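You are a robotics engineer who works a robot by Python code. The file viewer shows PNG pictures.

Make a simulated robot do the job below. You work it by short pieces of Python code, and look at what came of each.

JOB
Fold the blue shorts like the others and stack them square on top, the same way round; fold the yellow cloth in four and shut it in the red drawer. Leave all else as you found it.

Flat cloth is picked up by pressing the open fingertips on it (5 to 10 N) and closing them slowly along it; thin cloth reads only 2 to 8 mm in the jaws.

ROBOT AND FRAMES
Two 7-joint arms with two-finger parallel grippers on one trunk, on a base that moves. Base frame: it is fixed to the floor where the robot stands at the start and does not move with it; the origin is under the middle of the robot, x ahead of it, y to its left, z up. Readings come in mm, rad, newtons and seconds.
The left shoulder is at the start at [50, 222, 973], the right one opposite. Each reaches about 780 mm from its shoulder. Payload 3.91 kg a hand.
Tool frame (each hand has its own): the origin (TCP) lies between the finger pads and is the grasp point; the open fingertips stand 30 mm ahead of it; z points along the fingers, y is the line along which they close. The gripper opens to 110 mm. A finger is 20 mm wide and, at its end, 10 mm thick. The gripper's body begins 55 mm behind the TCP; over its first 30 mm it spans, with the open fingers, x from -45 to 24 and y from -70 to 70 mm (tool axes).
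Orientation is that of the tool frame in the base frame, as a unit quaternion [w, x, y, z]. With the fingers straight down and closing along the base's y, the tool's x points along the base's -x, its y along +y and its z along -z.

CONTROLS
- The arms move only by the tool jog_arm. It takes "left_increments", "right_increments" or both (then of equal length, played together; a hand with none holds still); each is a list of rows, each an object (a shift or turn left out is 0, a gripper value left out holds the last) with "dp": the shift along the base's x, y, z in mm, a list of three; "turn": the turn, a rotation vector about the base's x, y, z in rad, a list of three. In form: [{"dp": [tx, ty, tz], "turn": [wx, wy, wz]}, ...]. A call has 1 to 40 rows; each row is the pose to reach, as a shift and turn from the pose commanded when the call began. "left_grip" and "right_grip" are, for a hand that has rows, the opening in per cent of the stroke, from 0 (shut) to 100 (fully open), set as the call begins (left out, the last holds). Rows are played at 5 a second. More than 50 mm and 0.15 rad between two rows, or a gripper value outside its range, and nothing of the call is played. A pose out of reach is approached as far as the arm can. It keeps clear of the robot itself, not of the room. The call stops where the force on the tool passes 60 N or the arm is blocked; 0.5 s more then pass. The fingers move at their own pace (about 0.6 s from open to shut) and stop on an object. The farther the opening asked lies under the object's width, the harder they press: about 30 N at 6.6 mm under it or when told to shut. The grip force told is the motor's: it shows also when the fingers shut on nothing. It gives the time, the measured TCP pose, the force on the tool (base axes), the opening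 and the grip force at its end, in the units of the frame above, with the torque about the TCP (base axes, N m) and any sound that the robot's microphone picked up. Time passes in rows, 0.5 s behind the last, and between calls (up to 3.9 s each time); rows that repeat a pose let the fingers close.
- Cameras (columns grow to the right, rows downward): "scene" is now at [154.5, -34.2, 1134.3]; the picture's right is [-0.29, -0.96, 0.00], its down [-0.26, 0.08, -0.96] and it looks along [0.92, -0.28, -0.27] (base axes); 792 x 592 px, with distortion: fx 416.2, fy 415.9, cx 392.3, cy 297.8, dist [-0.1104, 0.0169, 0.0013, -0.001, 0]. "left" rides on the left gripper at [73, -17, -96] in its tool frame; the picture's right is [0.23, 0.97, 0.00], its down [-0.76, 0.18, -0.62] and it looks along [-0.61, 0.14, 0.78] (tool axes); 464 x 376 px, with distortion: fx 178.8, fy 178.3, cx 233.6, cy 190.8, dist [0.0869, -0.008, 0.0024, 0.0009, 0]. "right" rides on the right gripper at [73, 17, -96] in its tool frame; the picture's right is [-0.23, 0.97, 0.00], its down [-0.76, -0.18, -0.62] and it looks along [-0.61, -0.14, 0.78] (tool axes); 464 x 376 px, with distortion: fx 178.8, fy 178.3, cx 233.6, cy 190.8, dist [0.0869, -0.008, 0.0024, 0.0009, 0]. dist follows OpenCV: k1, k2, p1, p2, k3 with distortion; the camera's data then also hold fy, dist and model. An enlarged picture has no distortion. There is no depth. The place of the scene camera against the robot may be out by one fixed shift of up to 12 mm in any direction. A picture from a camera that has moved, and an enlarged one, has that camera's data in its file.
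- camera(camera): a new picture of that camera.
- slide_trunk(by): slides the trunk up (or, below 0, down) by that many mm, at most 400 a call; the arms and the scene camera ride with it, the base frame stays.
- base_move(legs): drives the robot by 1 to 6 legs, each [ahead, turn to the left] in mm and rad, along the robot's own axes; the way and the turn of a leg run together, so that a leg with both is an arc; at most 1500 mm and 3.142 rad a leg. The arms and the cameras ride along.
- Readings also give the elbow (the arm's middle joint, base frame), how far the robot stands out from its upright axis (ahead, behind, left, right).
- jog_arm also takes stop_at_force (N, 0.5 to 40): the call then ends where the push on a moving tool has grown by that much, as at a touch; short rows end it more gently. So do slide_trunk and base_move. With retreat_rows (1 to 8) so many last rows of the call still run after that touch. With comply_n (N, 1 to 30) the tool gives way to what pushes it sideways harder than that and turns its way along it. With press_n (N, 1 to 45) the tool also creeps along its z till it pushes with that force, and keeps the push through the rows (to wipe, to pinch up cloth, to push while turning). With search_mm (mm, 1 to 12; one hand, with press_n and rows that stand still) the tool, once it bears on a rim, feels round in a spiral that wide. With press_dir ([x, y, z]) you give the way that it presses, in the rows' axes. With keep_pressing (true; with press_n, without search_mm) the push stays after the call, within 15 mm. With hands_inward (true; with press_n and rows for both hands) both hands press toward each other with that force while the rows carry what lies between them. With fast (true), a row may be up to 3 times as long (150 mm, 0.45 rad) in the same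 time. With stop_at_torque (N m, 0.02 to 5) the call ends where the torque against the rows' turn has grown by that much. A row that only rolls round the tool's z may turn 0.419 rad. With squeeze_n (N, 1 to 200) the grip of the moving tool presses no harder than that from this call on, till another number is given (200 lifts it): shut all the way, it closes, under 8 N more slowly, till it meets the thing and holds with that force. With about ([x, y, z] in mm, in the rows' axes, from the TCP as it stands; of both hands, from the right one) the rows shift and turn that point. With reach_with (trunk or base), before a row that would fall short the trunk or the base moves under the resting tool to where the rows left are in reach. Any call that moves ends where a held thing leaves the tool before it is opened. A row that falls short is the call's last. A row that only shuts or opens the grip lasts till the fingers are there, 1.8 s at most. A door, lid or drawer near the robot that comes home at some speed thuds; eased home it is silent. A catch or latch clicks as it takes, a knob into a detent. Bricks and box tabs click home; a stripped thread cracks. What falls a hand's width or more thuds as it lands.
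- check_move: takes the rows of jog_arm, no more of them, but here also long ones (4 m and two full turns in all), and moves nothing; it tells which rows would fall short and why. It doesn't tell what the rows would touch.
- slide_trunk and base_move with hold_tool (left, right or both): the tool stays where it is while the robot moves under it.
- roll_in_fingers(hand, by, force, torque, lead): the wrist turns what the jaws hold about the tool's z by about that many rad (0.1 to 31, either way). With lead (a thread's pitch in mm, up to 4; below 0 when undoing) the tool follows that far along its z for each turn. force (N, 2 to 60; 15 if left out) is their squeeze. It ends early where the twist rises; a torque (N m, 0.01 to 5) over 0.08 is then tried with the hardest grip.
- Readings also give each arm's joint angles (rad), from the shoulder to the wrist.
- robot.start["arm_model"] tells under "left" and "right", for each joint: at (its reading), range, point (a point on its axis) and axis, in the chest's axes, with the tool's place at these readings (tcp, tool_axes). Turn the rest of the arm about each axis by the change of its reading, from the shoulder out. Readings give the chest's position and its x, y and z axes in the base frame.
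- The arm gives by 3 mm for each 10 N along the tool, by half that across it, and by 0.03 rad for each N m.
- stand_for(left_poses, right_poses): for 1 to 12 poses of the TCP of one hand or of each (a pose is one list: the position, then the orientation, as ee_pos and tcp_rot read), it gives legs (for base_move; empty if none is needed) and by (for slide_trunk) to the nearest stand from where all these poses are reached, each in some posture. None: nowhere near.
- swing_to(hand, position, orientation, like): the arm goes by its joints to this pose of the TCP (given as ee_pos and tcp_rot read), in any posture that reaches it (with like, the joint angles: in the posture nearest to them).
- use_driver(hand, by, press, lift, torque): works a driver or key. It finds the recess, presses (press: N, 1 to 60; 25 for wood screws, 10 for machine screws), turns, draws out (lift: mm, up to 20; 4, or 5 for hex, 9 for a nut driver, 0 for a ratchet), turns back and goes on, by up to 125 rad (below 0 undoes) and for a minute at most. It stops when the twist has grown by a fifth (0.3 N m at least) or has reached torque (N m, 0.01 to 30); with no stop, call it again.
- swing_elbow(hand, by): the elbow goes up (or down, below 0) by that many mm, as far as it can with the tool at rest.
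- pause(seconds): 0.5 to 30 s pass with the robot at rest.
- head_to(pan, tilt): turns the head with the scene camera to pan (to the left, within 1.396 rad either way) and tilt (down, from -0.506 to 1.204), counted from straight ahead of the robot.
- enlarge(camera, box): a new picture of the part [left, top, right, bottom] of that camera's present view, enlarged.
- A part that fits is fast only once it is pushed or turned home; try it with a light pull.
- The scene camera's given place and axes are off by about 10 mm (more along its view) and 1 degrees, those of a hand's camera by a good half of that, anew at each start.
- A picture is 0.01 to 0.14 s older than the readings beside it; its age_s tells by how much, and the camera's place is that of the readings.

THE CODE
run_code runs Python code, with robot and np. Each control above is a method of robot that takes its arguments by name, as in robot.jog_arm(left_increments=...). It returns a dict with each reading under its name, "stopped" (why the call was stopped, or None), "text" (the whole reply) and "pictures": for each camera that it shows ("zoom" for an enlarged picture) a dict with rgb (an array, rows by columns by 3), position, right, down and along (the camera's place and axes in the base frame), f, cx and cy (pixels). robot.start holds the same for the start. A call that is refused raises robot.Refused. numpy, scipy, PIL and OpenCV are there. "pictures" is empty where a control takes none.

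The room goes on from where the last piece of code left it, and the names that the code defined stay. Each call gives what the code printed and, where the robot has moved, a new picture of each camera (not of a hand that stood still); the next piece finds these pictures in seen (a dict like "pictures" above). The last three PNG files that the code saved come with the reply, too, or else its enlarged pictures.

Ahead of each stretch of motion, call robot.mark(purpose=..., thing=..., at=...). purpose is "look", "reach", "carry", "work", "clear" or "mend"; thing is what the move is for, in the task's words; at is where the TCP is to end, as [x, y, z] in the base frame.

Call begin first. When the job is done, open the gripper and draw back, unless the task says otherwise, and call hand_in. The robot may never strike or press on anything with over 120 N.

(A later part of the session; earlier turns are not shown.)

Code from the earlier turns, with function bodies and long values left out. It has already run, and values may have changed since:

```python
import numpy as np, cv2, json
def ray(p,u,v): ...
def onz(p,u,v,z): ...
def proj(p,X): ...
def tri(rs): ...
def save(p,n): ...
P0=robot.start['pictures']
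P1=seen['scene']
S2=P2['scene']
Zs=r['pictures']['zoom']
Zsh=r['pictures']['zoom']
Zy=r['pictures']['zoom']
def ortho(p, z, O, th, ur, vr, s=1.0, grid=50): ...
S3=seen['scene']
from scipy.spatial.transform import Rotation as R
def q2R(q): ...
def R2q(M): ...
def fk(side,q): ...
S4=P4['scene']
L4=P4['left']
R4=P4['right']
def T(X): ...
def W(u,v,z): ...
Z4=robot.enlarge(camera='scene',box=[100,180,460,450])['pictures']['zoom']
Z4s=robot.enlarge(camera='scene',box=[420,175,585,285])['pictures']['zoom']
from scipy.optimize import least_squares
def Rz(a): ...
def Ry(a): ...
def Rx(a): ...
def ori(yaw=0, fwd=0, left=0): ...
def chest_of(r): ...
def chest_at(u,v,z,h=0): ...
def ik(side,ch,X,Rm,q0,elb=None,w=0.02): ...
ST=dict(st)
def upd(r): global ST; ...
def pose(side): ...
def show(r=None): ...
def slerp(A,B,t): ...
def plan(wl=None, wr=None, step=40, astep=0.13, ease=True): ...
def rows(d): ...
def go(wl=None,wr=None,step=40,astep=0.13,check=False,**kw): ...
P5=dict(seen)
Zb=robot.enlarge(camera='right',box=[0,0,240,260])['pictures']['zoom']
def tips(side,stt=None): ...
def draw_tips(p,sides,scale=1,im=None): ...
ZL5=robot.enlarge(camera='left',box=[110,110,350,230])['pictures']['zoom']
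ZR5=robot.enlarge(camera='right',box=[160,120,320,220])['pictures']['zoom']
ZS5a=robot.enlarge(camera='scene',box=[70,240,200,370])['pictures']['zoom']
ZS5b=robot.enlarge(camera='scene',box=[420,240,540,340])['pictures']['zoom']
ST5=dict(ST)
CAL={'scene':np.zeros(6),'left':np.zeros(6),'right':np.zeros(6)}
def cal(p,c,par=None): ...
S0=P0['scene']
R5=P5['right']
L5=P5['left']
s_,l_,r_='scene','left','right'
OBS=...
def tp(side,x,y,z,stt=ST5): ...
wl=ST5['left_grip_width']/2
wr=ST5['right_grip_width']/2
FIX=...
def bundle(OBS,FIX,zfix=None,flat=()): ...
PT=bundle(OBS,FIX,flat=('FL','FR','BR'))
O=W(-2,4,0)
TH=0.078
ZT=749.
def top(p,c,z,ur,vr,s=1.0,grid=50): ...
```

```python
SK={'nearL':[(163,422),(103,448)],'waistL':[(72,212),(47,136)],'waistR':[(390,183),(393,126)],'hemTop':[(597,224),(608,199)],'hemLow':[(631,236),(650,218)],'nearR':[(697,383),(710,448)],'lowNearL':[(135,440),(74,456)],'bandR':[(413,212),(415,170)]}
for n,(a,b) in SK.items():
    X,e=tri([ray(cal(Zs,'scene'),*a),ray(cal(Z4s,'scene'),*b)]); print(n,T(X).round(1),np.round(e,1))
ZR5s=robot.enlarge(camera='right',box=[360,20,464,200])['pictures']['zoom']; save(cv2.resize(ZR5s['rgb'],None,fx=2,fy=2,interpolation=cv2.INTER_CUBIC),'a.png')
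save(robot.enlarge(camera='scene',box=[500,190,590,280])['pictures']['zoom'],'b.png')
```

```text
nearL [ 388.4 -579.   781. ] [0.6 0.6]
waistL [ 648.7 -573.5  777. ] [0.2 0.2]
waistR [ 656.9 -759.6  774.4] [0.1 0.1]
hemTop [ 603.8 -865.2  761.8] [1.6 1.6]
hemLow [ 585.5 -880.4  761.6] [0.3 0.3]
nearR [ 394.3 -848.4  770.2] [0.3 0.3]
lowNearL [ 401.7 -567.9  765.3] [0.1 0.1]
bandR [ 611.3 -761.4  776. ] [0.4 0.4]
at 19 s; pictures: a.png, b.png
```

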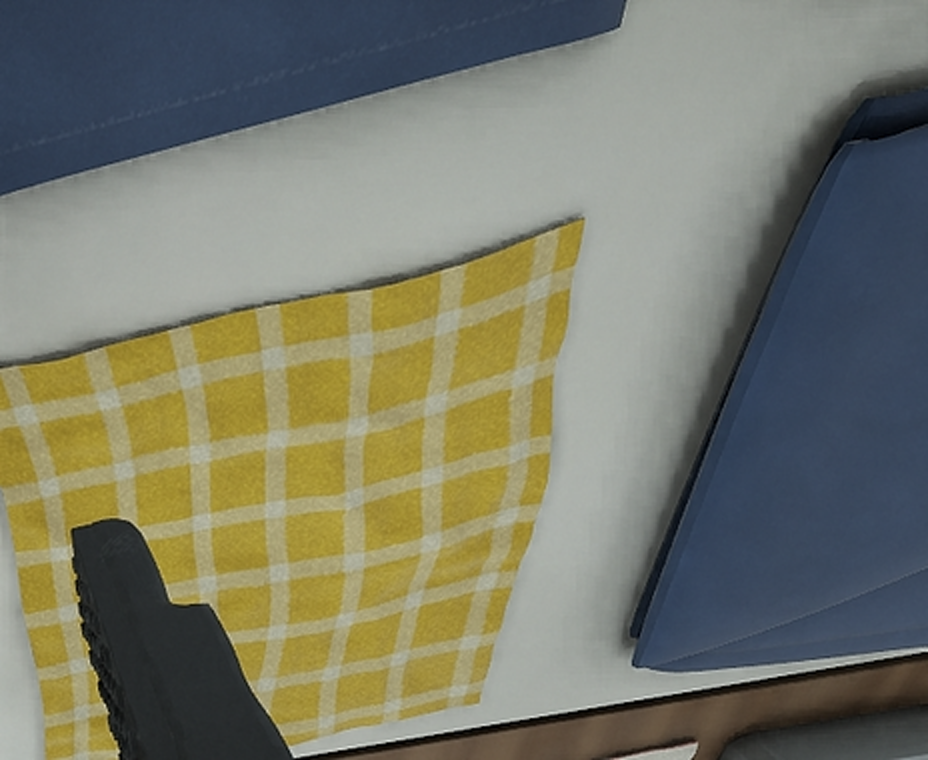

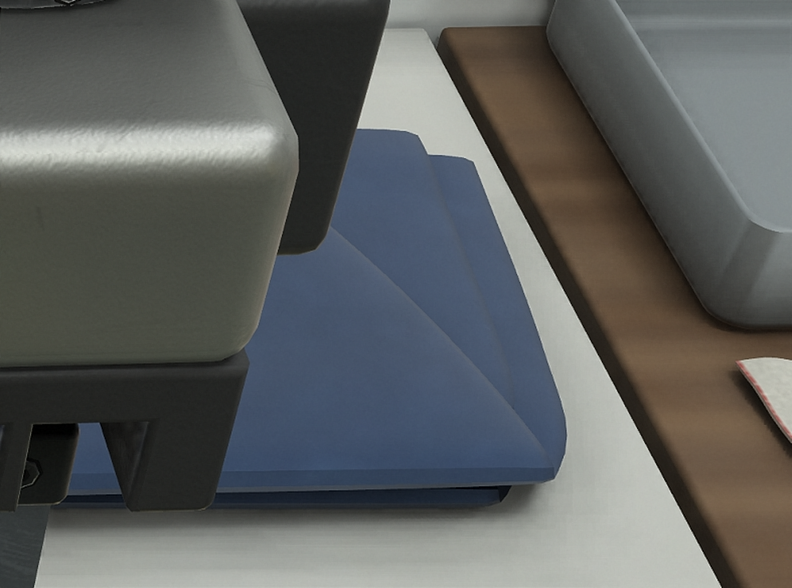

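```python
RLg=ori(np.pi/2,fwd=0.06,left=0.06); RRg=ori(-np.pi/2,fwd=0.06)
def tcp_for(tip,Rm): return np.array(tip)-Rm[:,2]*30
gL=W(162,-66,ZT); gR=W(44,-500,ZT)
hL=tcp_for(gL+[0,0,55],RLg)+Rz(TH)@[-8,-10,0]; hR=tcp_for(gR+[0,0,55],RRg)
go([(hL,RLg)],[(hR,RRg)],check=True)
robot.mark(purpose='reach',thing='blue shorts, near side seam',at=[float(x) for x in hL])
r=go([(hL,RLg)],[(hR,RRg)],step=42,left_grip=44,right_grip=44)
if not r['stopped'] and T(ST['left_elbow'])[1]<-110:
    r=robot.base_move(legs=[[90,0]],hold_tool='both'); show(r)
```

```text
7 rows: every row is in reach
stopped: None t 20.5
left tcp [152.4 -77.8 834.2] z [ 0.06  0.06 -1.  ] x [ 0.01 -1.   -0.06] F [ 0.3 -1.6 -1.7] w 48.2 gf 0.0 elb [-138. -160. 1039.] q [ 0.75  0.35 -0.01  0.8   0.22 -1.51  1.35]
right tcp [  42.  -500.9  833.7] z [ 0.06  0.   -1.  ] x [-0.  1.  0.] F [-1.6 -0.3  0.9] w 49.3 gf 0.1 elb [ -56. -738. 1164.] q [ 1.37  0.16 -2.02  1.39 -1.76  1.05 -0.25]
robot [-394.  -481.7 1230.6] h -0.005 out [600.0, 290.0, 450.0, 320.0]
  | left joints allow a turn about the tool's z of: [4.538, -1.92] | right joints allow a turn about the tool's z of: [3.316, -2.793]
stopped: None t 22.8
left tcp [151.6 -78.3 834.1] z [ 0.06  0.06 -1.  ] x [ 0.01 -1.   -0.06] F [ 0.4 -2.8 -1.2] w 48.2 gf 0.1 elb [-139. -146.  982.] q [ 0.36  0.39  0.11  1.37  0.28 -1.71  1.39]
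right tcp [  40.7 -500.5  833.8] z [ 0.06  0.   -1.  ] x [0. 1. 0.] F [-0.3  0.5 -1. ] w 49.3 gf 0.1 elb [  31. -751. 1168.] q [ 1.39  0.2  -2.09  1.74 -1.94  1.07  0.12]
robot [-307.1 -481.4 1231.5] h -0.006 out [510.0, 290.0, 450.0, 330.0]
at 23 s; pictures: scene, right, left
```

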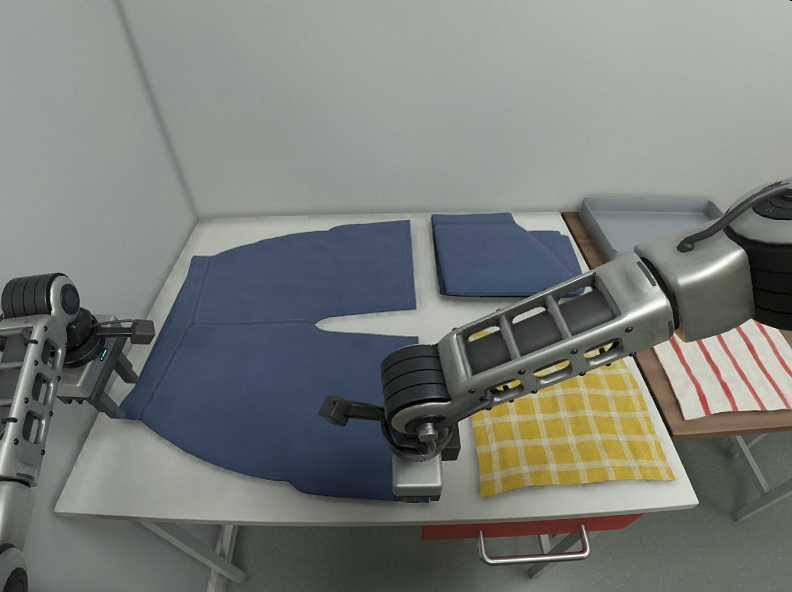

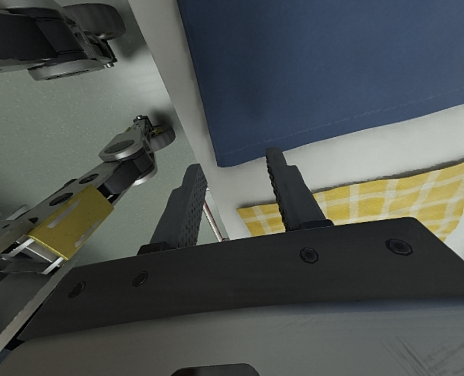

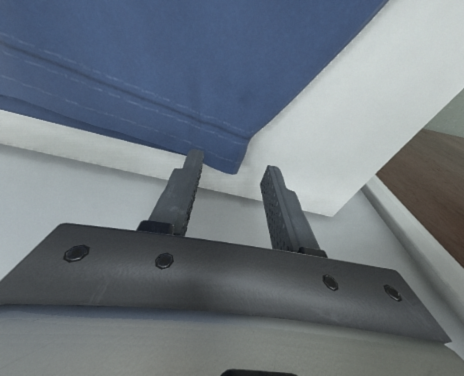

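```python
P6=dict(seen)
ZL6=robot.enlarge(camera='left',box=[150,90,310,220])['pictures']['zoom']
ZR6=robot.enlarge(camera='right',box=[150,70,310,220])['pictures']['zoom']
X,e=tri([ray(cal(L5,'left'),223,161),ray(cal(P6['left'],'left'),236,174)]);print('waist corner',T(X),e)
X,e=tri([ray(cal(Zb,'right'),333,104.5),ray(cal(P6['right'],'right'),219,167)]);print('hem corner',T(X),e)
a=top(ZL6,'left',756,(110,220),(-130,-20),4,10);b=top(ZR6,'right',756,(-10,100),(-550,-440),4,10)
save(np.hstack([a,b]),'a.png')
save(np.hstack([ZL6['rgb'],ZR6['rgb']]),'b.png')
```

```text
waist corner [145.89 -52.21 777.59] [1.229724264323285, 1.2297242643230346]
hem corner [  22.78 -522.49  761.21] [0.9009507161499818, 0.900950716149921]
at 23 s; pictures: a.png, b.png
```

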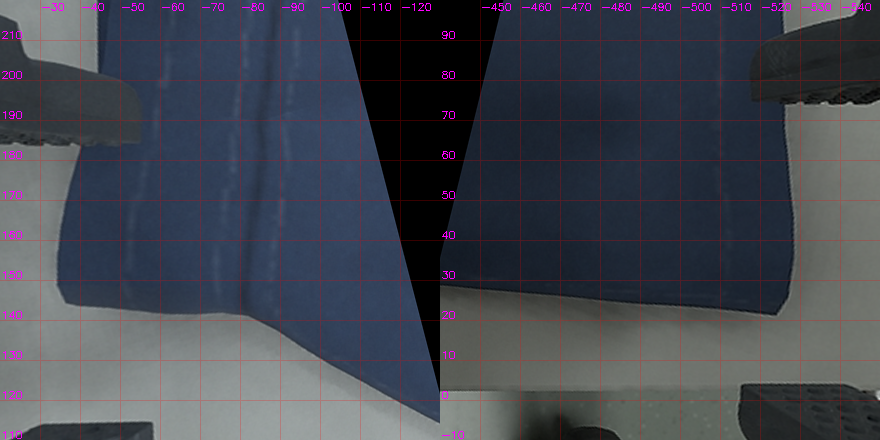

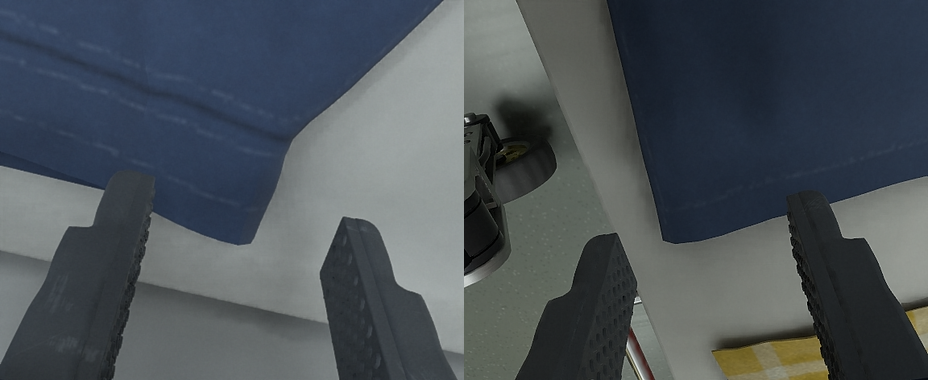

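```python
gL=W(161,-68,ZT); gR=W(43,-501,ZT)
pL=tcp_for(gL+[0,0,13],RLg); pR=tcp_for(gR+[0,0,13],RRg)
robot.mark(purpose='reach',thing='blue shorts, near side seam',at=[float(x) for x in tcp_for(gL,RLg)])
r=go([(pL,RLg)],[(pR,RRg)],step=22)
hold=[{'dp':[0,0,0]}]*8
r=robot.jog_arm(left_increments=hold,right_increments=hold,press_n=7); show(r)
for s in ('left','right'): print(s,T(tips(s).mean(1)).round(1))
save(np.hstack([robot.enlarge(camera=c,box=[165,115,315,240])['pictures']['zoom']['rgb'] for c in ('left','right')]),'a.png')
```

```text
stopped: None t 23.7
left tcp [159.1 -70.1 792.7] z [ 0.06  0.06 -1.  ] x [-0.   -1.   -0.06] F [-1.  -0.1 -2.9] w 48.2 gf 0.0 elb [-132. -149.  984.] q [ 0.39  0.38  0.1   1.19  0.27 -1.56  1.35]
right tcp [  40.3 -501.4  791.4] z [ 0.06  0.   -1.  ] x [0. 1. 0.] F [-1.4  0.  -0.5] w 49.3 gf 0.1 elb [  25. -742. 1141.] q [ 1.3   0.17 -2.13  1.62 -2.    1.01  0.1 ]
robot [-307.3 -481.4 1231.5] h -0.006 out [520.0, 290.0, 460.0, 320.0]
  | left joints allow a turn about the tool's z of: [4.712, -2.269] | right joints allow a turn about the tool's z of: [3.665, -3.142]
stopped: None t 25.4
left tcp [159.9 -69.1 782.3] z [ 0.05  0.06 -1.  ] x [-0.   -1.   -0.06] F [-1.9 -2.   5.7] w 48.2 gf 0.2 elb [-129. -151.  985.] q [ 0.4   0.38  0.09  1.14  0.26 -1.52  1.34]
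right tcp [  41.2 -501.8  781.5] z [ 0.05 -0.   -1.  ] x [ 0.  1. -0.] F [-3.  -4.   6.7] w 49.3 gf 0.2 elb [  23. -739. 1134.] q [ 1.27  0.16 -2.13  1.58 -2.    1.    0.08]
robot [-307.3 -481.5 1231.5] h -0.006 out [520.0, 290.0, 460.0, 320.0]
  | left_mean force: [-1.16, -2.07, 3.85] | right_mean force: [-2.16, -1.94, 3.35] | left joints allow a turn about the tool's z of: [4.712, -2.269] | right joints allow a turn about the tool's z of: [3.665, -3.142]
left [[132.5 -67.2 750.8]
 [190.6 -67.5 753.9]]
right [[  72.4 -502.   753.1]
 [  13.2 -501.8  750. ]]
at 25 s; pictures: scene, right, left, a.png
```

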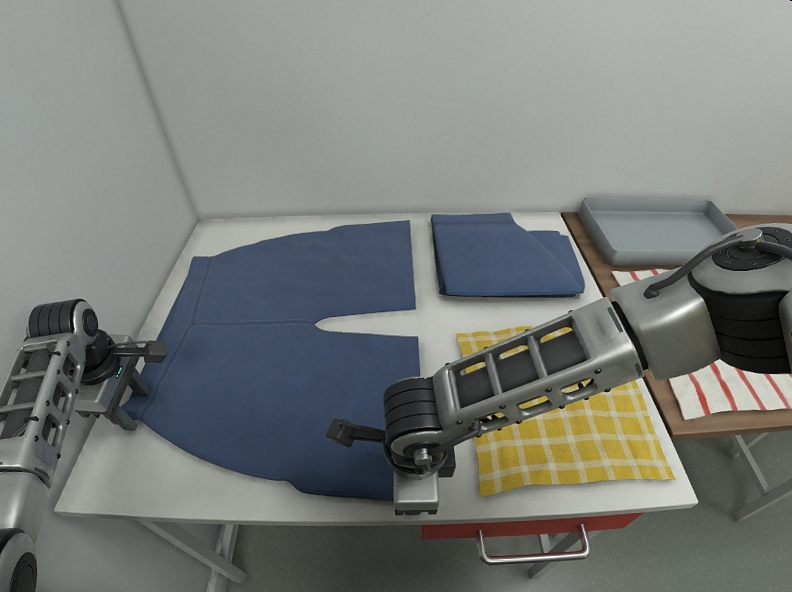

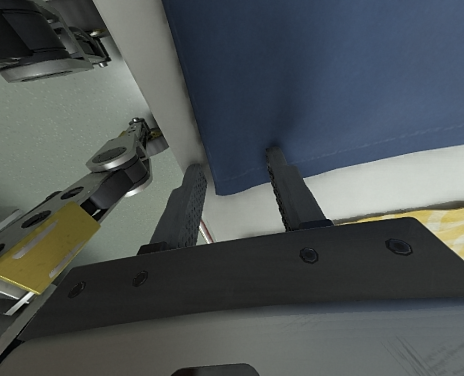

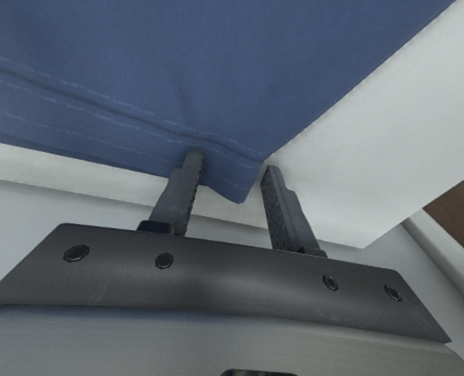

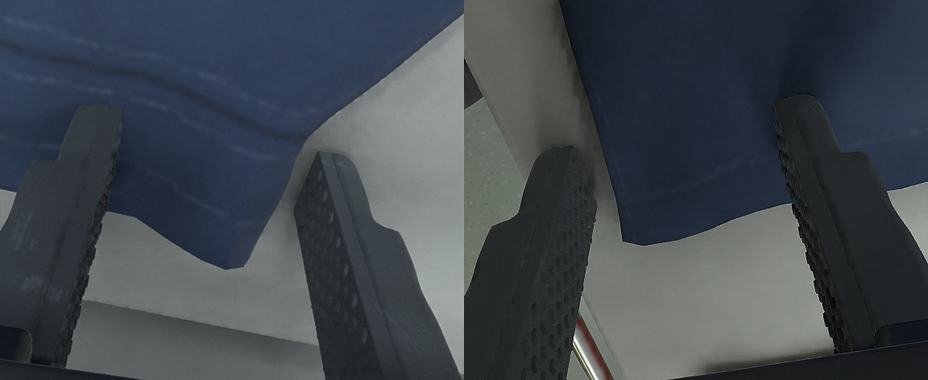

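```python
robot.mark(purpose='work',thing='blue shorts, pinch the side seam',at=[float(x) for x in ST['left_ee_pos']])
hold=[{'dp':[0,0,0]}]*9
r=robot.jog_arm(left_increments=hold,right_increments=hold,press_n=7,left_grip=0,right_grip=0,squeeze_n=25); show(r)
def zz(box=[165,115,315,240],n='a.png'): save(np.hstack([robot.enlarge(camera=c,box=box)['pictures']['zoom']['rgb'] for c in ('left','right')]),n)
zz()
```

```text
stopped: None t 28.8
left tcp [161.1 -69.4 783.6] z [ 0.07  0.06 -1.  ] x [-0.   -1.   -0.06] F [ 0.2 -3.4  6.3] w 9.6 gf 21.5 elb [-131. -151.  984.] q [ 0.39  0.38  0.1   1.15  0.27 -1.52  1.34]
right tcp [  43.1 -499.9  783. ] z [ 0.07  0.01 -1.  ] x [-0.    1.    0.01] F [ 0.4 -0.7  6.9] w 2.9 gf 27.1 elb [  23. -740. 1135.] q [ 1.28  0.17 -2.13  1.59 -2.01  0.99  0.09]
robot [-307.2 -481.4 1231.5] h -0.006 out [520.0, 290.0, 460.0, 320.0]
  | left_mean force: [0.57, -3.09, 7.12] | right_mean force: [0.6, -0.98, 7.23] | left joints allow a turn about the tool's z of: [4.712, -2.269] | right joints allow a turn about the tool's z of: [3.665, -3.142]
at 29 s; pictures: scene, right, left, a.png
```

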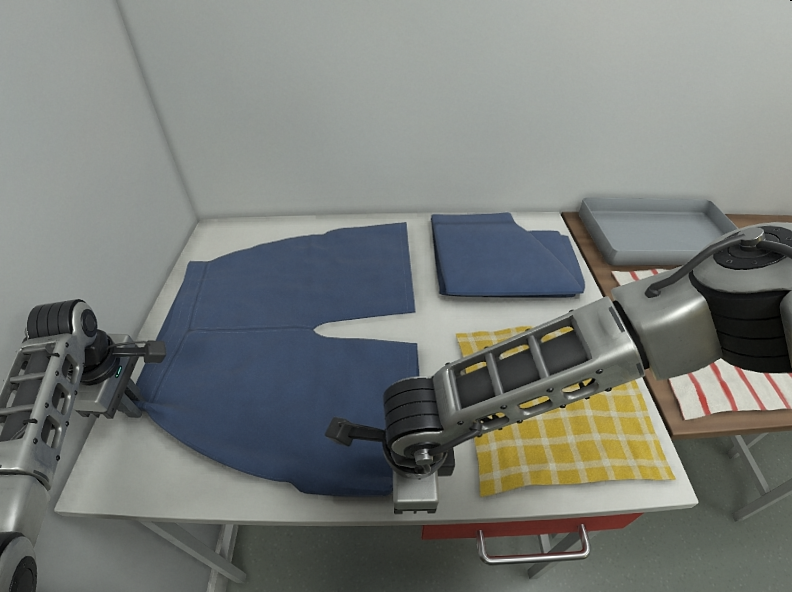

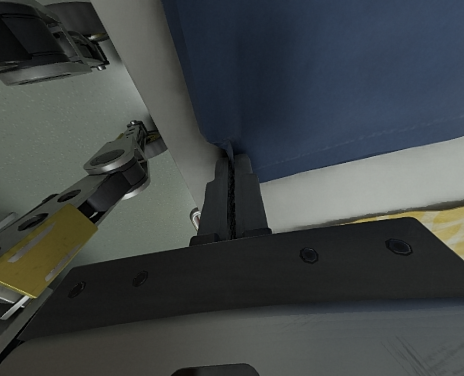

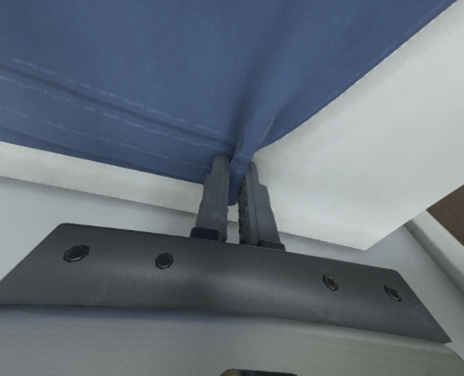

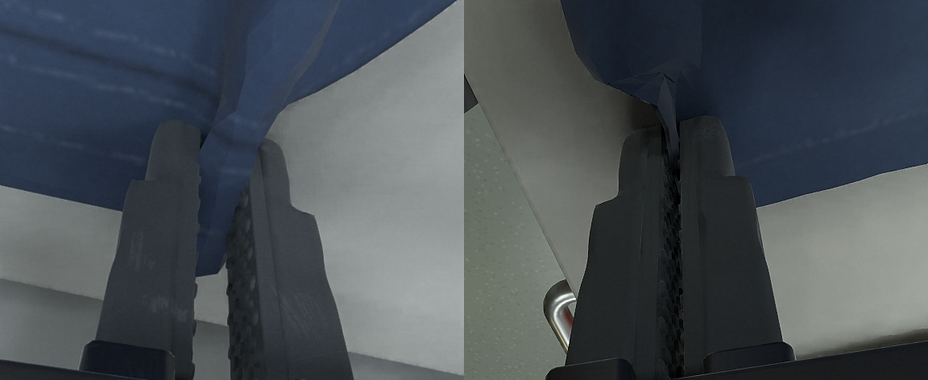

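```python
RL1=ori(np.pi/2,fwd=0.2,left=0.0); RR1=ori(-np.pi/2,fwd=0.2)
a=tcp_for(W(135,-90,820),RL1); b=tcp_for(W(5,-520,850),RR1)
robot.mark(purpose='work',thing='blue shorts, lift the near leg',at=[float(x) for x in a])
r=go([(a,RL1)],[(b,RR1)],step=20,squeeze_n=200)
zz([140,90,330,250])
```

```text
stopped: None t 30.5
left tcp [127.5 -89.9 844.4] z [ 0.19 -0.   -0.98] x [ 0. -1.  0.] F [ 1.  -4.6 -1.9] w 8.3 gf 30.2 elb [-183. -151.  964.] q [ 0.19  0.37  0.22  1.61  0.36 -1.68  1.38]
right tcp [  -2.4 -520.7  876.4] z [ 0.2  -0.01 -0.98] x [-0.    1.   -0.01] F [-0.3  1.1 -1.6] w 2.7 gf 27.0 elb [  30. -770. 1187.] q [ 1.45  0.27 -2.1   2.07 -2.16  1.23  0.42]
robot [-307.3 -481.4 1231.5] h -0.006 out [480.0, 290.0, 440.0, 350.0]
  | left joints allow a turn about the tool's z of: [4.887, -2.443] | right joints allow a turn about the tool's z of: [3.316, -3.84]
at 30 s; pictures: scene, right, left, a.png
```

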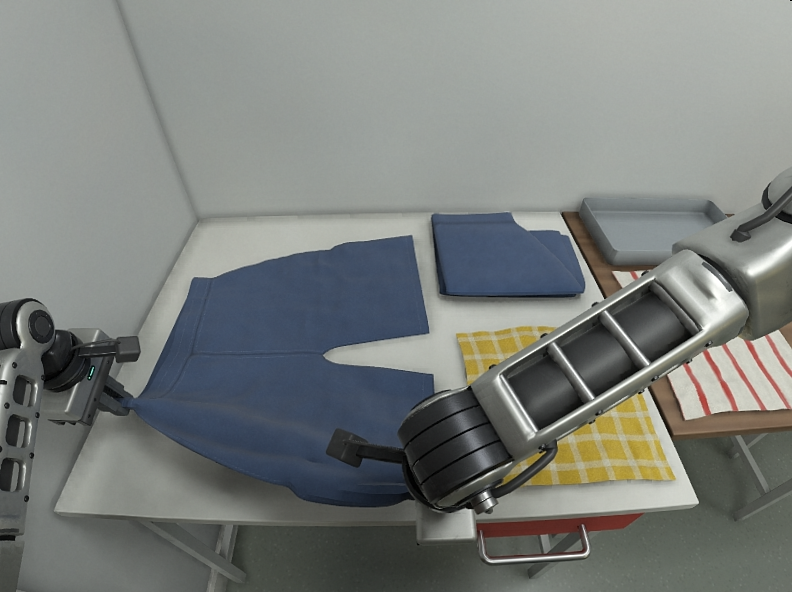

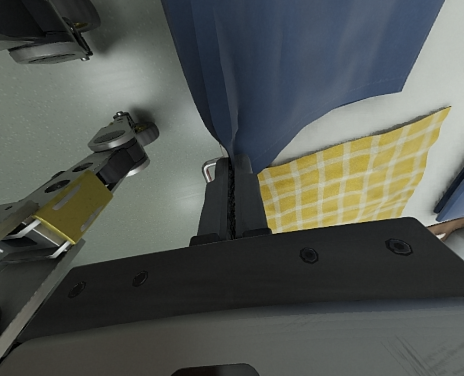

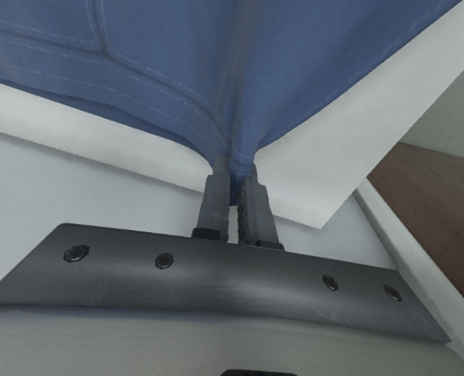

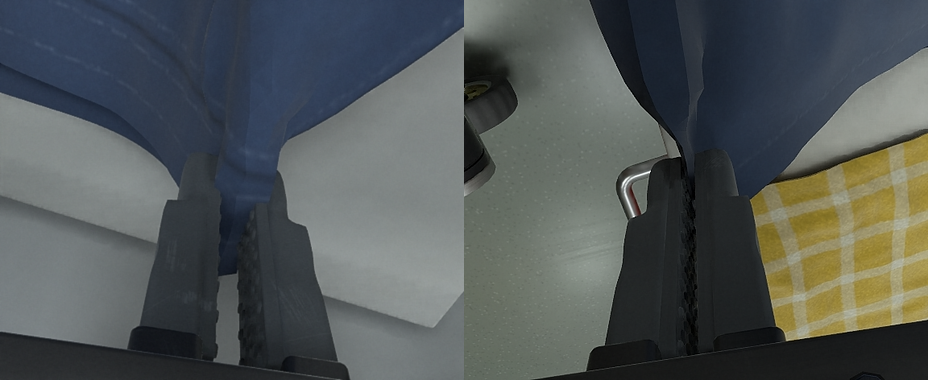

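```python
def look(z=756,ur=(-80,740),vr=(-940,40),s=1.0,n='a.png',grid=50):
    p=robot.camera(camera='scene')['pictures']['scene']; save(top(p,'scene',z,ur,vr,s,grid),n); return p
look()
save(robot.enlarge(camera='scene',box=[250,400,470,560])['pictures']['zoom'],'b.png')
```

```text
at 31 s; pictures: a.png, b.png
```

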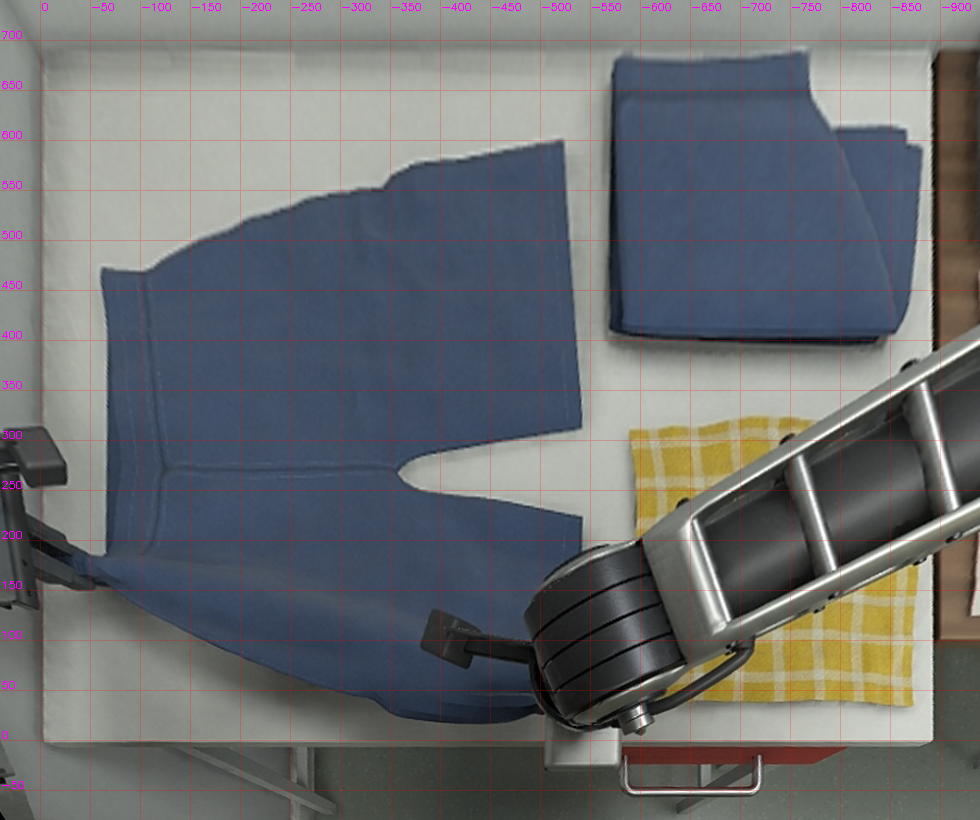

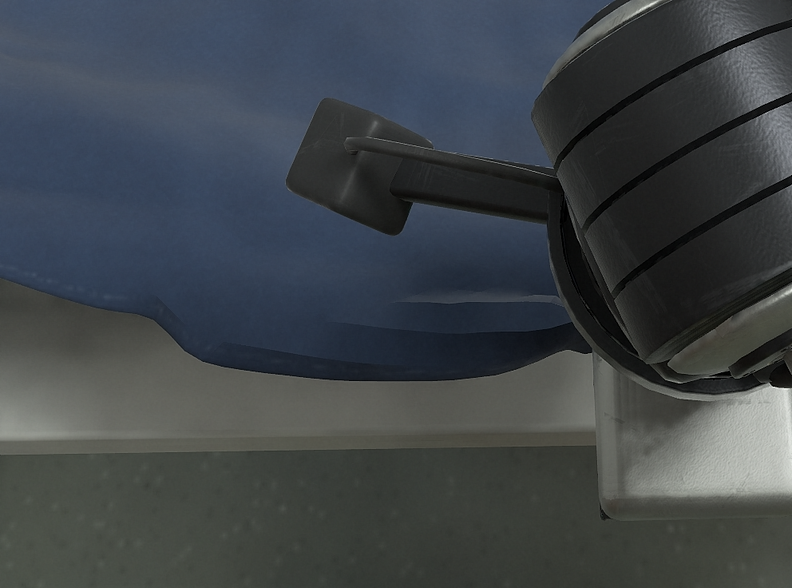

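```python
robot.mark(purpose='work',thing='blue shorts, draw them into reach',at=[float(x) for x in np.array(ST['left_ee_pos'])+Rz(TH)@[-185,0,0]])
r=robot.base_move(legs=[[-185,0]]); show(r)
look()
```

```text
stopped: None t 33.1
left tcp [-50.7 -91.3 844.6] z [ 0.19  0.   -0.98] x [-0.01 -1.   -0.  ] F [-0.5 -3.7 -1.3] w 8.3 gf 29.7 elb [-362. -151.  964.] q [ 0.19  0.36  0.22  1.61  0.36 -1.68  1.38]
right tcp [-183.1 -521.6  876.1] z [ 0.2  -0.01 -0.98] x [ 0.    1.   -0.01] F [ 0.7  0.3 -0.2] w 2.7 gf 27.2 elb [-151. -771. 1187.] q [ 1.45  0.27 -2.1   2.07 -2.16  1.23  0.41]
robot [-489.4 -479.3 1231.5] h -0.012 out [480.0, 290.0, 440.0, 350.0]
at 33 s; pictures: scene, right, left, a.png
```

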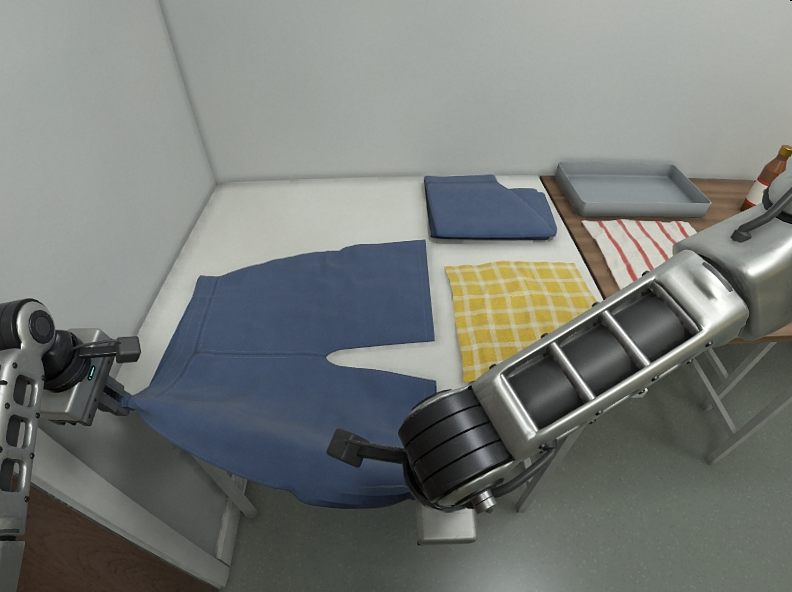

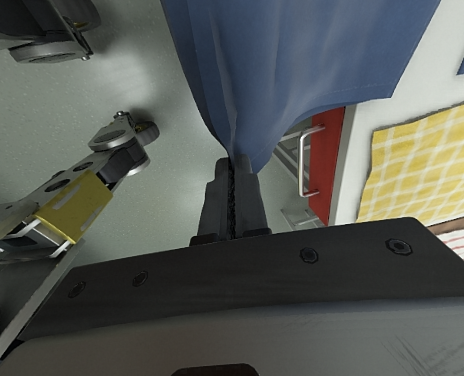

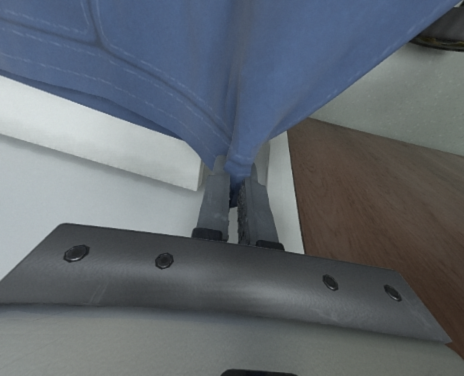

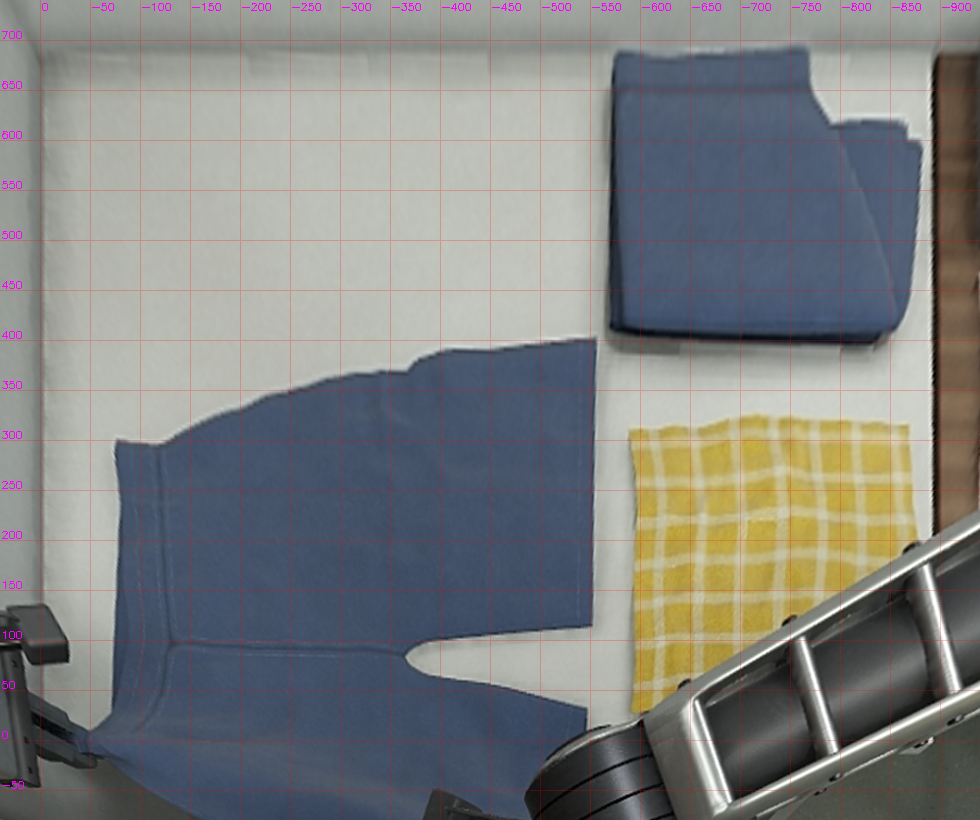

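```python
RL1=ori(np.pi/2,fwd=0.15); RR1=ori(-np.pi/2,fwd=0.15)
a=tcp_for(W(-35,-100,872),RL1); b=tcp_for(W(-122,-526,955),RR1)
go([(a,RL1)],[(b,RR1)],check=True)
robot.mark(purpose='work',thing='blue shorts, fold leg onto leg',at=[float(x) for x in W(215,-100,790)])
r=go([(a,RL1)],[(b,RR1)],step=25)
if not r['stopped'] and T(ST['left_elbow'])[1]<-110 and ST['right_grip_width']>1.5:
    r=robot.base_move(legs=[[170,0.008]]); show(r)
look()
```

```text
4 rows: every row is in reach
stopped: None t 35.5
left tcp [ -40.1 -100.2  901.3] z [ 0.15  0.   -0.99] x [ 0. -1. -0.] F [ 0.  -2.4 -4.2] w 8.3 gf 29.7 elb [-330. -147.  977.] q [ 0.31  0.38  0.19  1.66  0.35 -1.89  1.43]
right tcp [-125.8 -526.3  984.5] z [ 0.15 -0.   -0.99] x [0. 1. 0.] F [-2.   0.8 -1. ] w 2.7 gf 27.0 elb [-159. -802. 1259.] q [ 1.69  0.38 -1.9   2.04 -1.75  1.28  0.1 ]
robot [-488.5 -483.6 1232. ] h -0.012 out [490.0, 290.0, 430.0, 380.0]
  | left joints allow a turn about the tool's z of: [4.887, -2.443] | right joints allow a turn about the tool's z of: [2.967, -3.142]
stopped: None t 37.2
left tcp [123.6 -95.1 901.2] z [ 0.15  0.   -0.99] x [ 0.02 -1.   -0.  ] F [ 2.8 -3.7 -3.5] w 8.3 gf 29.8 elb [-166. -145.  977.] q [ 0.31  0.38  0.19  1.66  0.35 -1.89  1.43]
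right tcp [  43.7 -522.3  984.3] z [ 0.15  0.   -0.99] x [-0.01  1.    0.  ] F [-1.7  1.7 -1. ] w 2.7 gf 26.6 elb [  15. -798. 1259.] q [ 1.69  0.38 -1.9   2.04 -1.75  1.28  0.1 ]
robot [-314.2 -481.6 1232. ] h 0.001 out [490.0, 290.0, 430.0, 380.0]
at 37 s; pictures: scene, right, left, a.png
```

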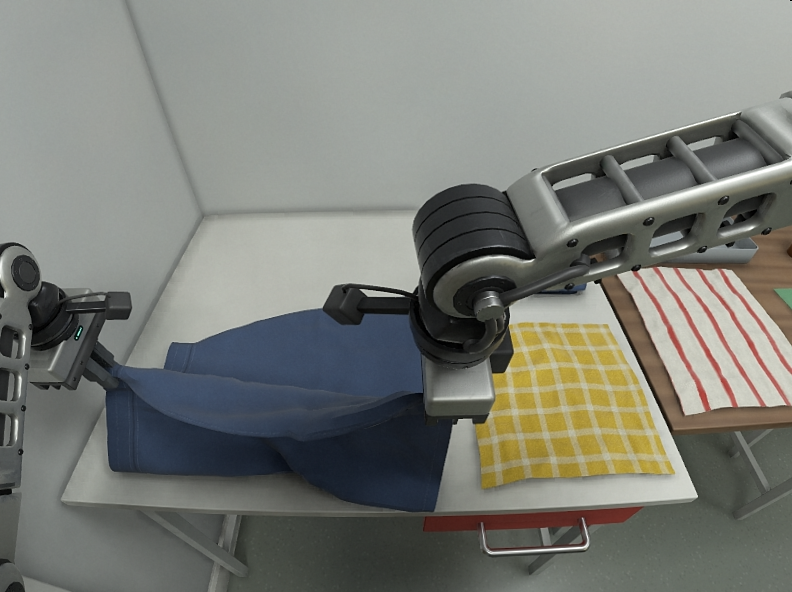

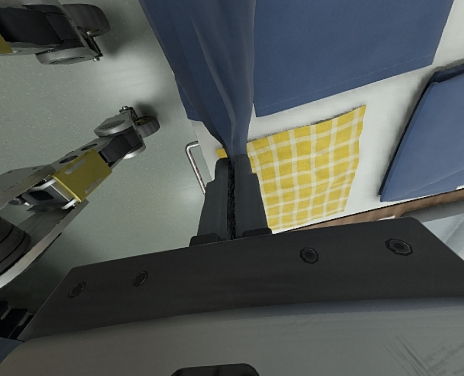

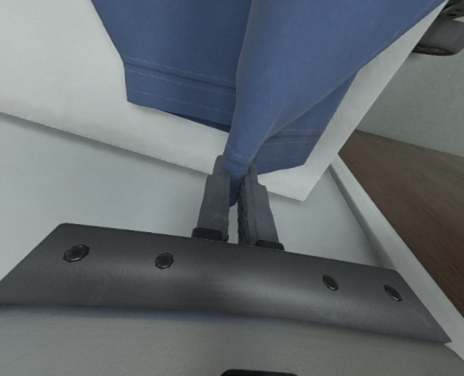

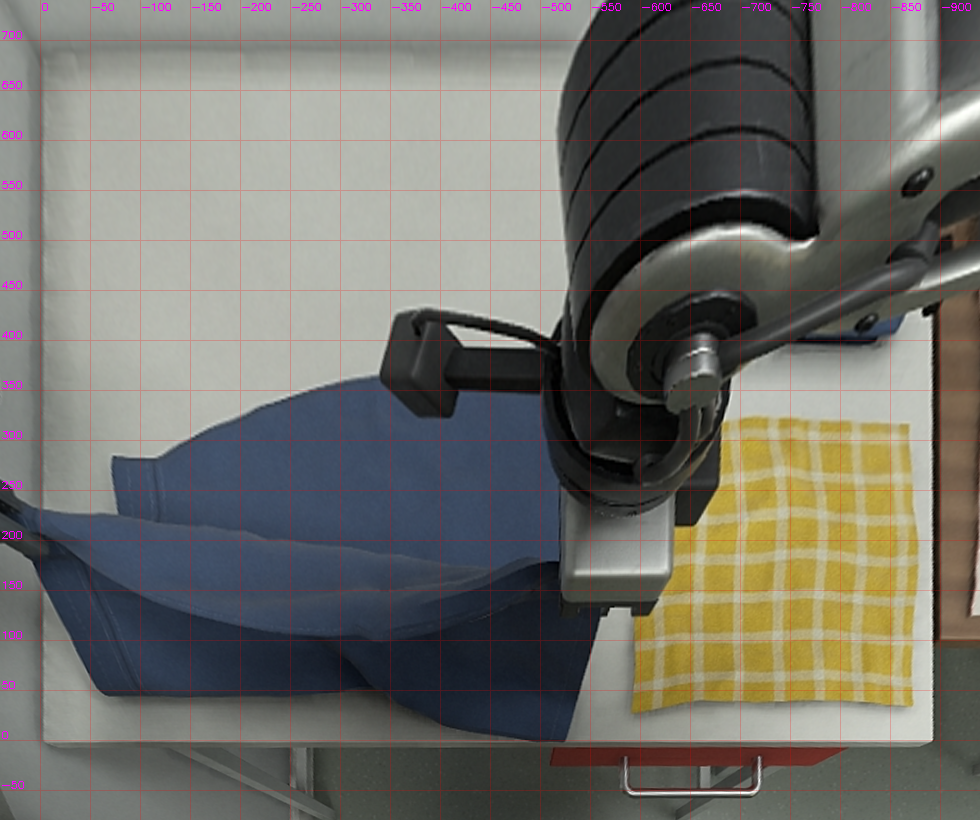

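```python
Rc=cal(seen['right'],'right'); Lc=cal(seen['left'],'left')
print('far hem outer',T(onz(Rc,431,66,757)),'inner',T(onz(Rc,257,117,757)),'far waist',T(onz(Lc,128,101,762)))
RL1=ori(np.pi/2,fwd=0.0); RR1=ori(-np.pi/2,fwd=0.0)
a=tcp_for(W(195,-102,835),RL1); b=tcp_for(W(195,-530,950),RR1)
go([(a,RL1)],[(b,RR1)],check=True)
r=go([(a,RL1)],[(b,RR1)],step=25)
if not r['stopped'] and T(ST['left_elbow'])[1]<-110 and ST['right_grip_width']>1.5:
    r=robot.base_move(legs=[[135,0.0]],hold_tool='both'); show(r)
```

```text
far hem outer [ 397.09 -558.87  757.  ] inner [ 113.53 -554.9   757.  ] far waist [279.24 -77.56 762.  ]
4 rows: every row is in reach
stopped: None t 41.6
left tcp [ 195.3 -102.   865.1] z [ 0. -0. -1.] x [-0. -1.  0.] F [-0.3 -3.1 -0.9] w 8.3 gf 29.8 elb [ -86. -160. 1018.] q [ 0.63  0.34  0.03  1.1   0.26 -1.76  1.39]
right tcp [ 194.3 -529.7  980.5] z [ 0.  0. -1.] x [-0.  1.  0.] F [-1.8 -0.1 -1.9] w 2.7 gf 27.0 elb [  27. -758. 1232.] q [ 1.59  0.24 -1.81  1.26 -1.48  1.34 -0.57]
robot [-319.5 -483.  1232. ] h 0.001 out [570.0, 290.0, 420.0, 340.0]
  | left joints allow a turn about the tool's z of: [4.712, -2.094] | right joints allow a turn about the tool's z of: [3.84, -2.443]
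stopped: stopped in leg 1: the robot was blocked (trunk on something outside, ahead, 0.68 m up); the commanded pose is now the measured one t 49.9
left tcp [ 196.3 -103.9  865.3] z [ 0.01 -0.   -1.  ] x [-0. -1.  0.] F [-0.5 -2.2 -1.8] w 8.3 gf 30.0 elb [ -75. -150.  965.] q [ 0.18  0.36  0.21  1.72  0.34 -1.95  1.42]
right tcp [ 193.8 -530.6  980.9] z [ 0.  0. -1.] x [0. 1. 0.] F [-1.7  0.5  0.4] w 2.7 gf 26.3 elb [ 137. -804. 1248.] q [ 1.64  0.4  -1.86  1.85 -1.58  1.3  -0.13]
robot [-192.4 -480.3 1233.2] h -0.004 out [440.0, 290.0, 420.0, 380.0]
  | the trunk leant on something, up to 50 N | hardest press of base, trunk or arm so far: 49 N | stops so far: 1 | stopped in leg 1: the robot was blocked (trunk on something outside, ahead, 0.68 m up); the commanded pose is now the measured one
at 50 s; hardest press of base, trunk or arm so far: 49 N; pictures: scene, right, left
```

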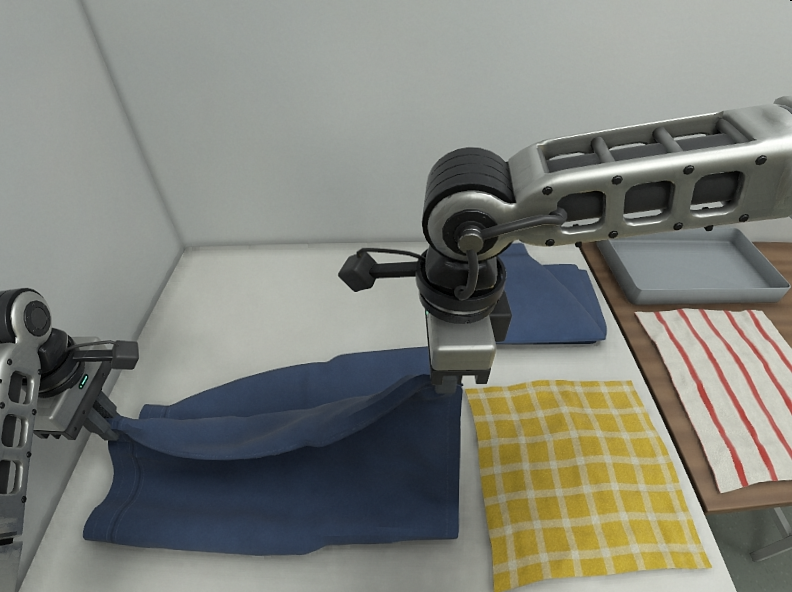

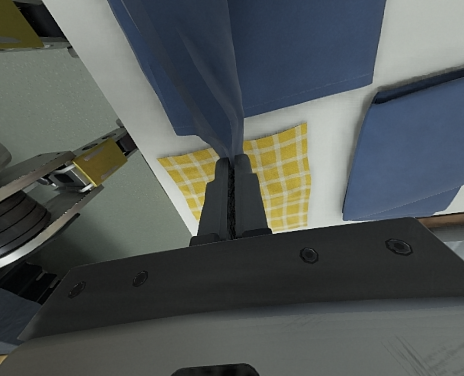

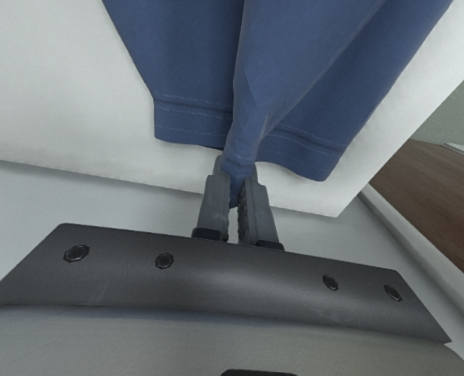

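```python
P7=dict(seen)
for n,l in {'hL':[('scene',Zy,222,524),('scene',S4,479,495),('right',ZR5,164,32)],'hR':[('scene',Zy,462,489),('scene',S4,570,492),('right',ZR5,202,167)],
   'dBL':[('scene',Zy,62,542),('scene',S4,419.5,481)],'dBR':[('scene',Zy,558,470),('scene',S4,607,473)],'baseL':[('scene',Zy,198,483),('scene',S4,473,472)],'baseR':[('scene',Zy,443,447),('scene',S4,567,468)]}.items():
    X,e=tri([ray(cal(p,c),u,v) for c,p,u,v in l]); print(n,T(X).round(1),np.round(e,1))
print('dTL',T(onz(cal(Zy,'scene'),59,442,722)),'dTR',T(onz(cal(Zy,'scene'),579,372,722)))
look(ur=(-20,460),vr=(-640,0),s=1.5)
save(robot.enlarge(camera='scene',box=[70,330,480,570])['pictures']['zoom'],'b.png')
zz([120,10,340,210],'c.png')
```

```text
hL [ -36.3 -602.8  684.1] [0.8 0.9 0.7]
hR [ -36.6 -744.8  683.4] [1.3 1.3 0.3]
dBL [   3.1 -516.7  644.6] [0. 0.]
dBR [   2.2 -830.2  646.6] [0.5 0.5]
baseL [   2.8 -599.1  678.1] [0.4 0.4]
baseR [   1.4 -749.9  681.1] [0.1 0.1]
dTL [   6.79 -516.53  722.  ] dTR [   6.96 -831.97  722.  ]
at 50 s; hardest press of base, trunk or arm so far: 49 N; pictures: a.png, b.png, c.png
```

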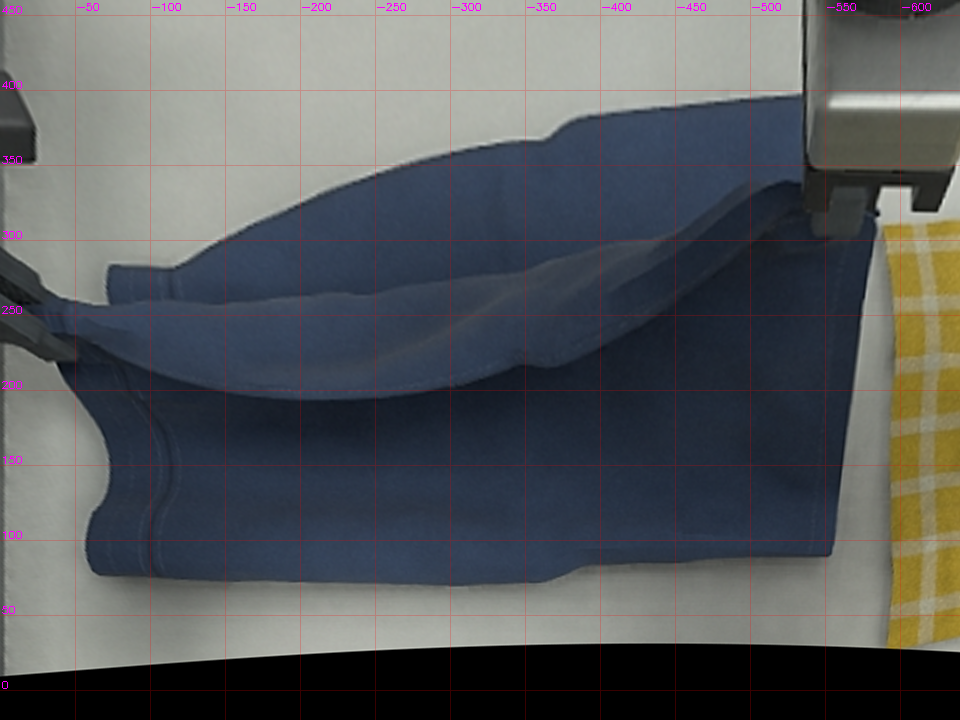

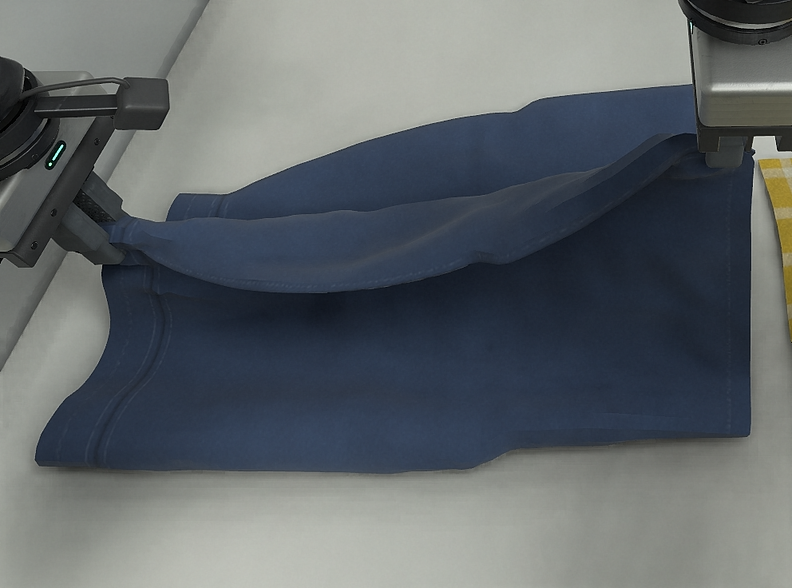

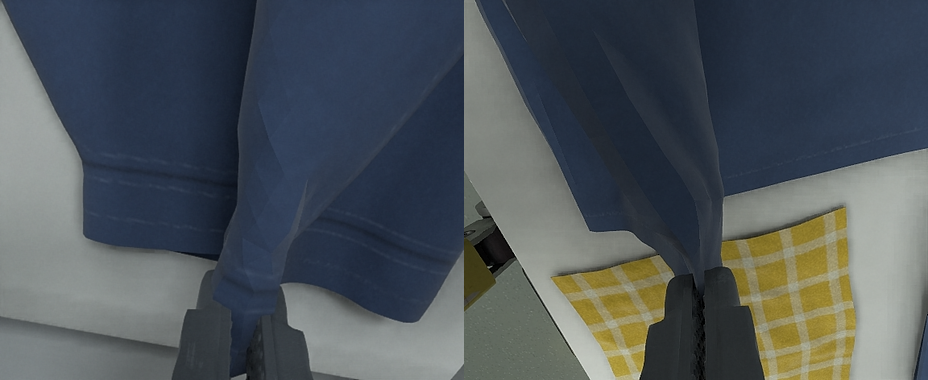

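```python
RL1=ori(np.pi/2,fwd=-0.15); RL2=ori(np.pi/2,fwd=-0.3); RR2=ori(-np.pi/2,fwd=0.0)
wl=[(tcp_for(W(218,-102,803),RL1),RL1),(tcp_for(W(233,-102,772),RL2),RL2)]
wr=[(tcp_for(W(290,-534,868),RR2),RR2),(tcp_for(W(350,-537,770),RR2),RR2)]
go(wl,wr,step=25,check=True)
robot.mark(purpose='work',thing='blue shorts, fold leg onto leg',at=[float(x) for x in wr[-1][0]])
r=go(wl,wr,step=25)
look(ur=(-20,460),vr=(-640,0),s=1.5)
zz([120,10,340,210],'c.png')
```

```text
11 rows: every row is in reach
stopped: None t 52.8
left tcp [ 242.2 -102.4  801.4] z [-0.29 -0.   -0.96] x [ 0. -1.  0.] F [ 0.4 -2.8 -2.3] w 8.3 gf 29.7 elb [  16. -161. 1001.] q [ 0.53  0.34  0.01  1.02  0.23 -1.87  1.38]
right tcp [ 349.4 -536.1  800.5] z [-0.  0. -1.] x [0. 1. 0.] F [-1.2  1.7 -0.1] w 2.7 gf 27.2 elb [ 129. -672. 1118.] q [ 1.19 -0.05 -1.86  0.53 -1.54  1.11 -0.95]
robot [-192.4 -480.4 1233.2] h -0.004 out [600.0, 290.0, 430.0, 290.0]
  | left joints allow a turn about the tool's z of: [4.712, -2.094] | right joints allow a turn about the tool's z of: [3.84, -1.92] | the trunk leant on something, up to 10 N | hardest press of base, trunk or arm so far: 49 N | stops so far: 1
at 53 s; hardest press of base, trunk or arm so far: 49 N; pictures: scene, right, left, a.png, c.png
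```

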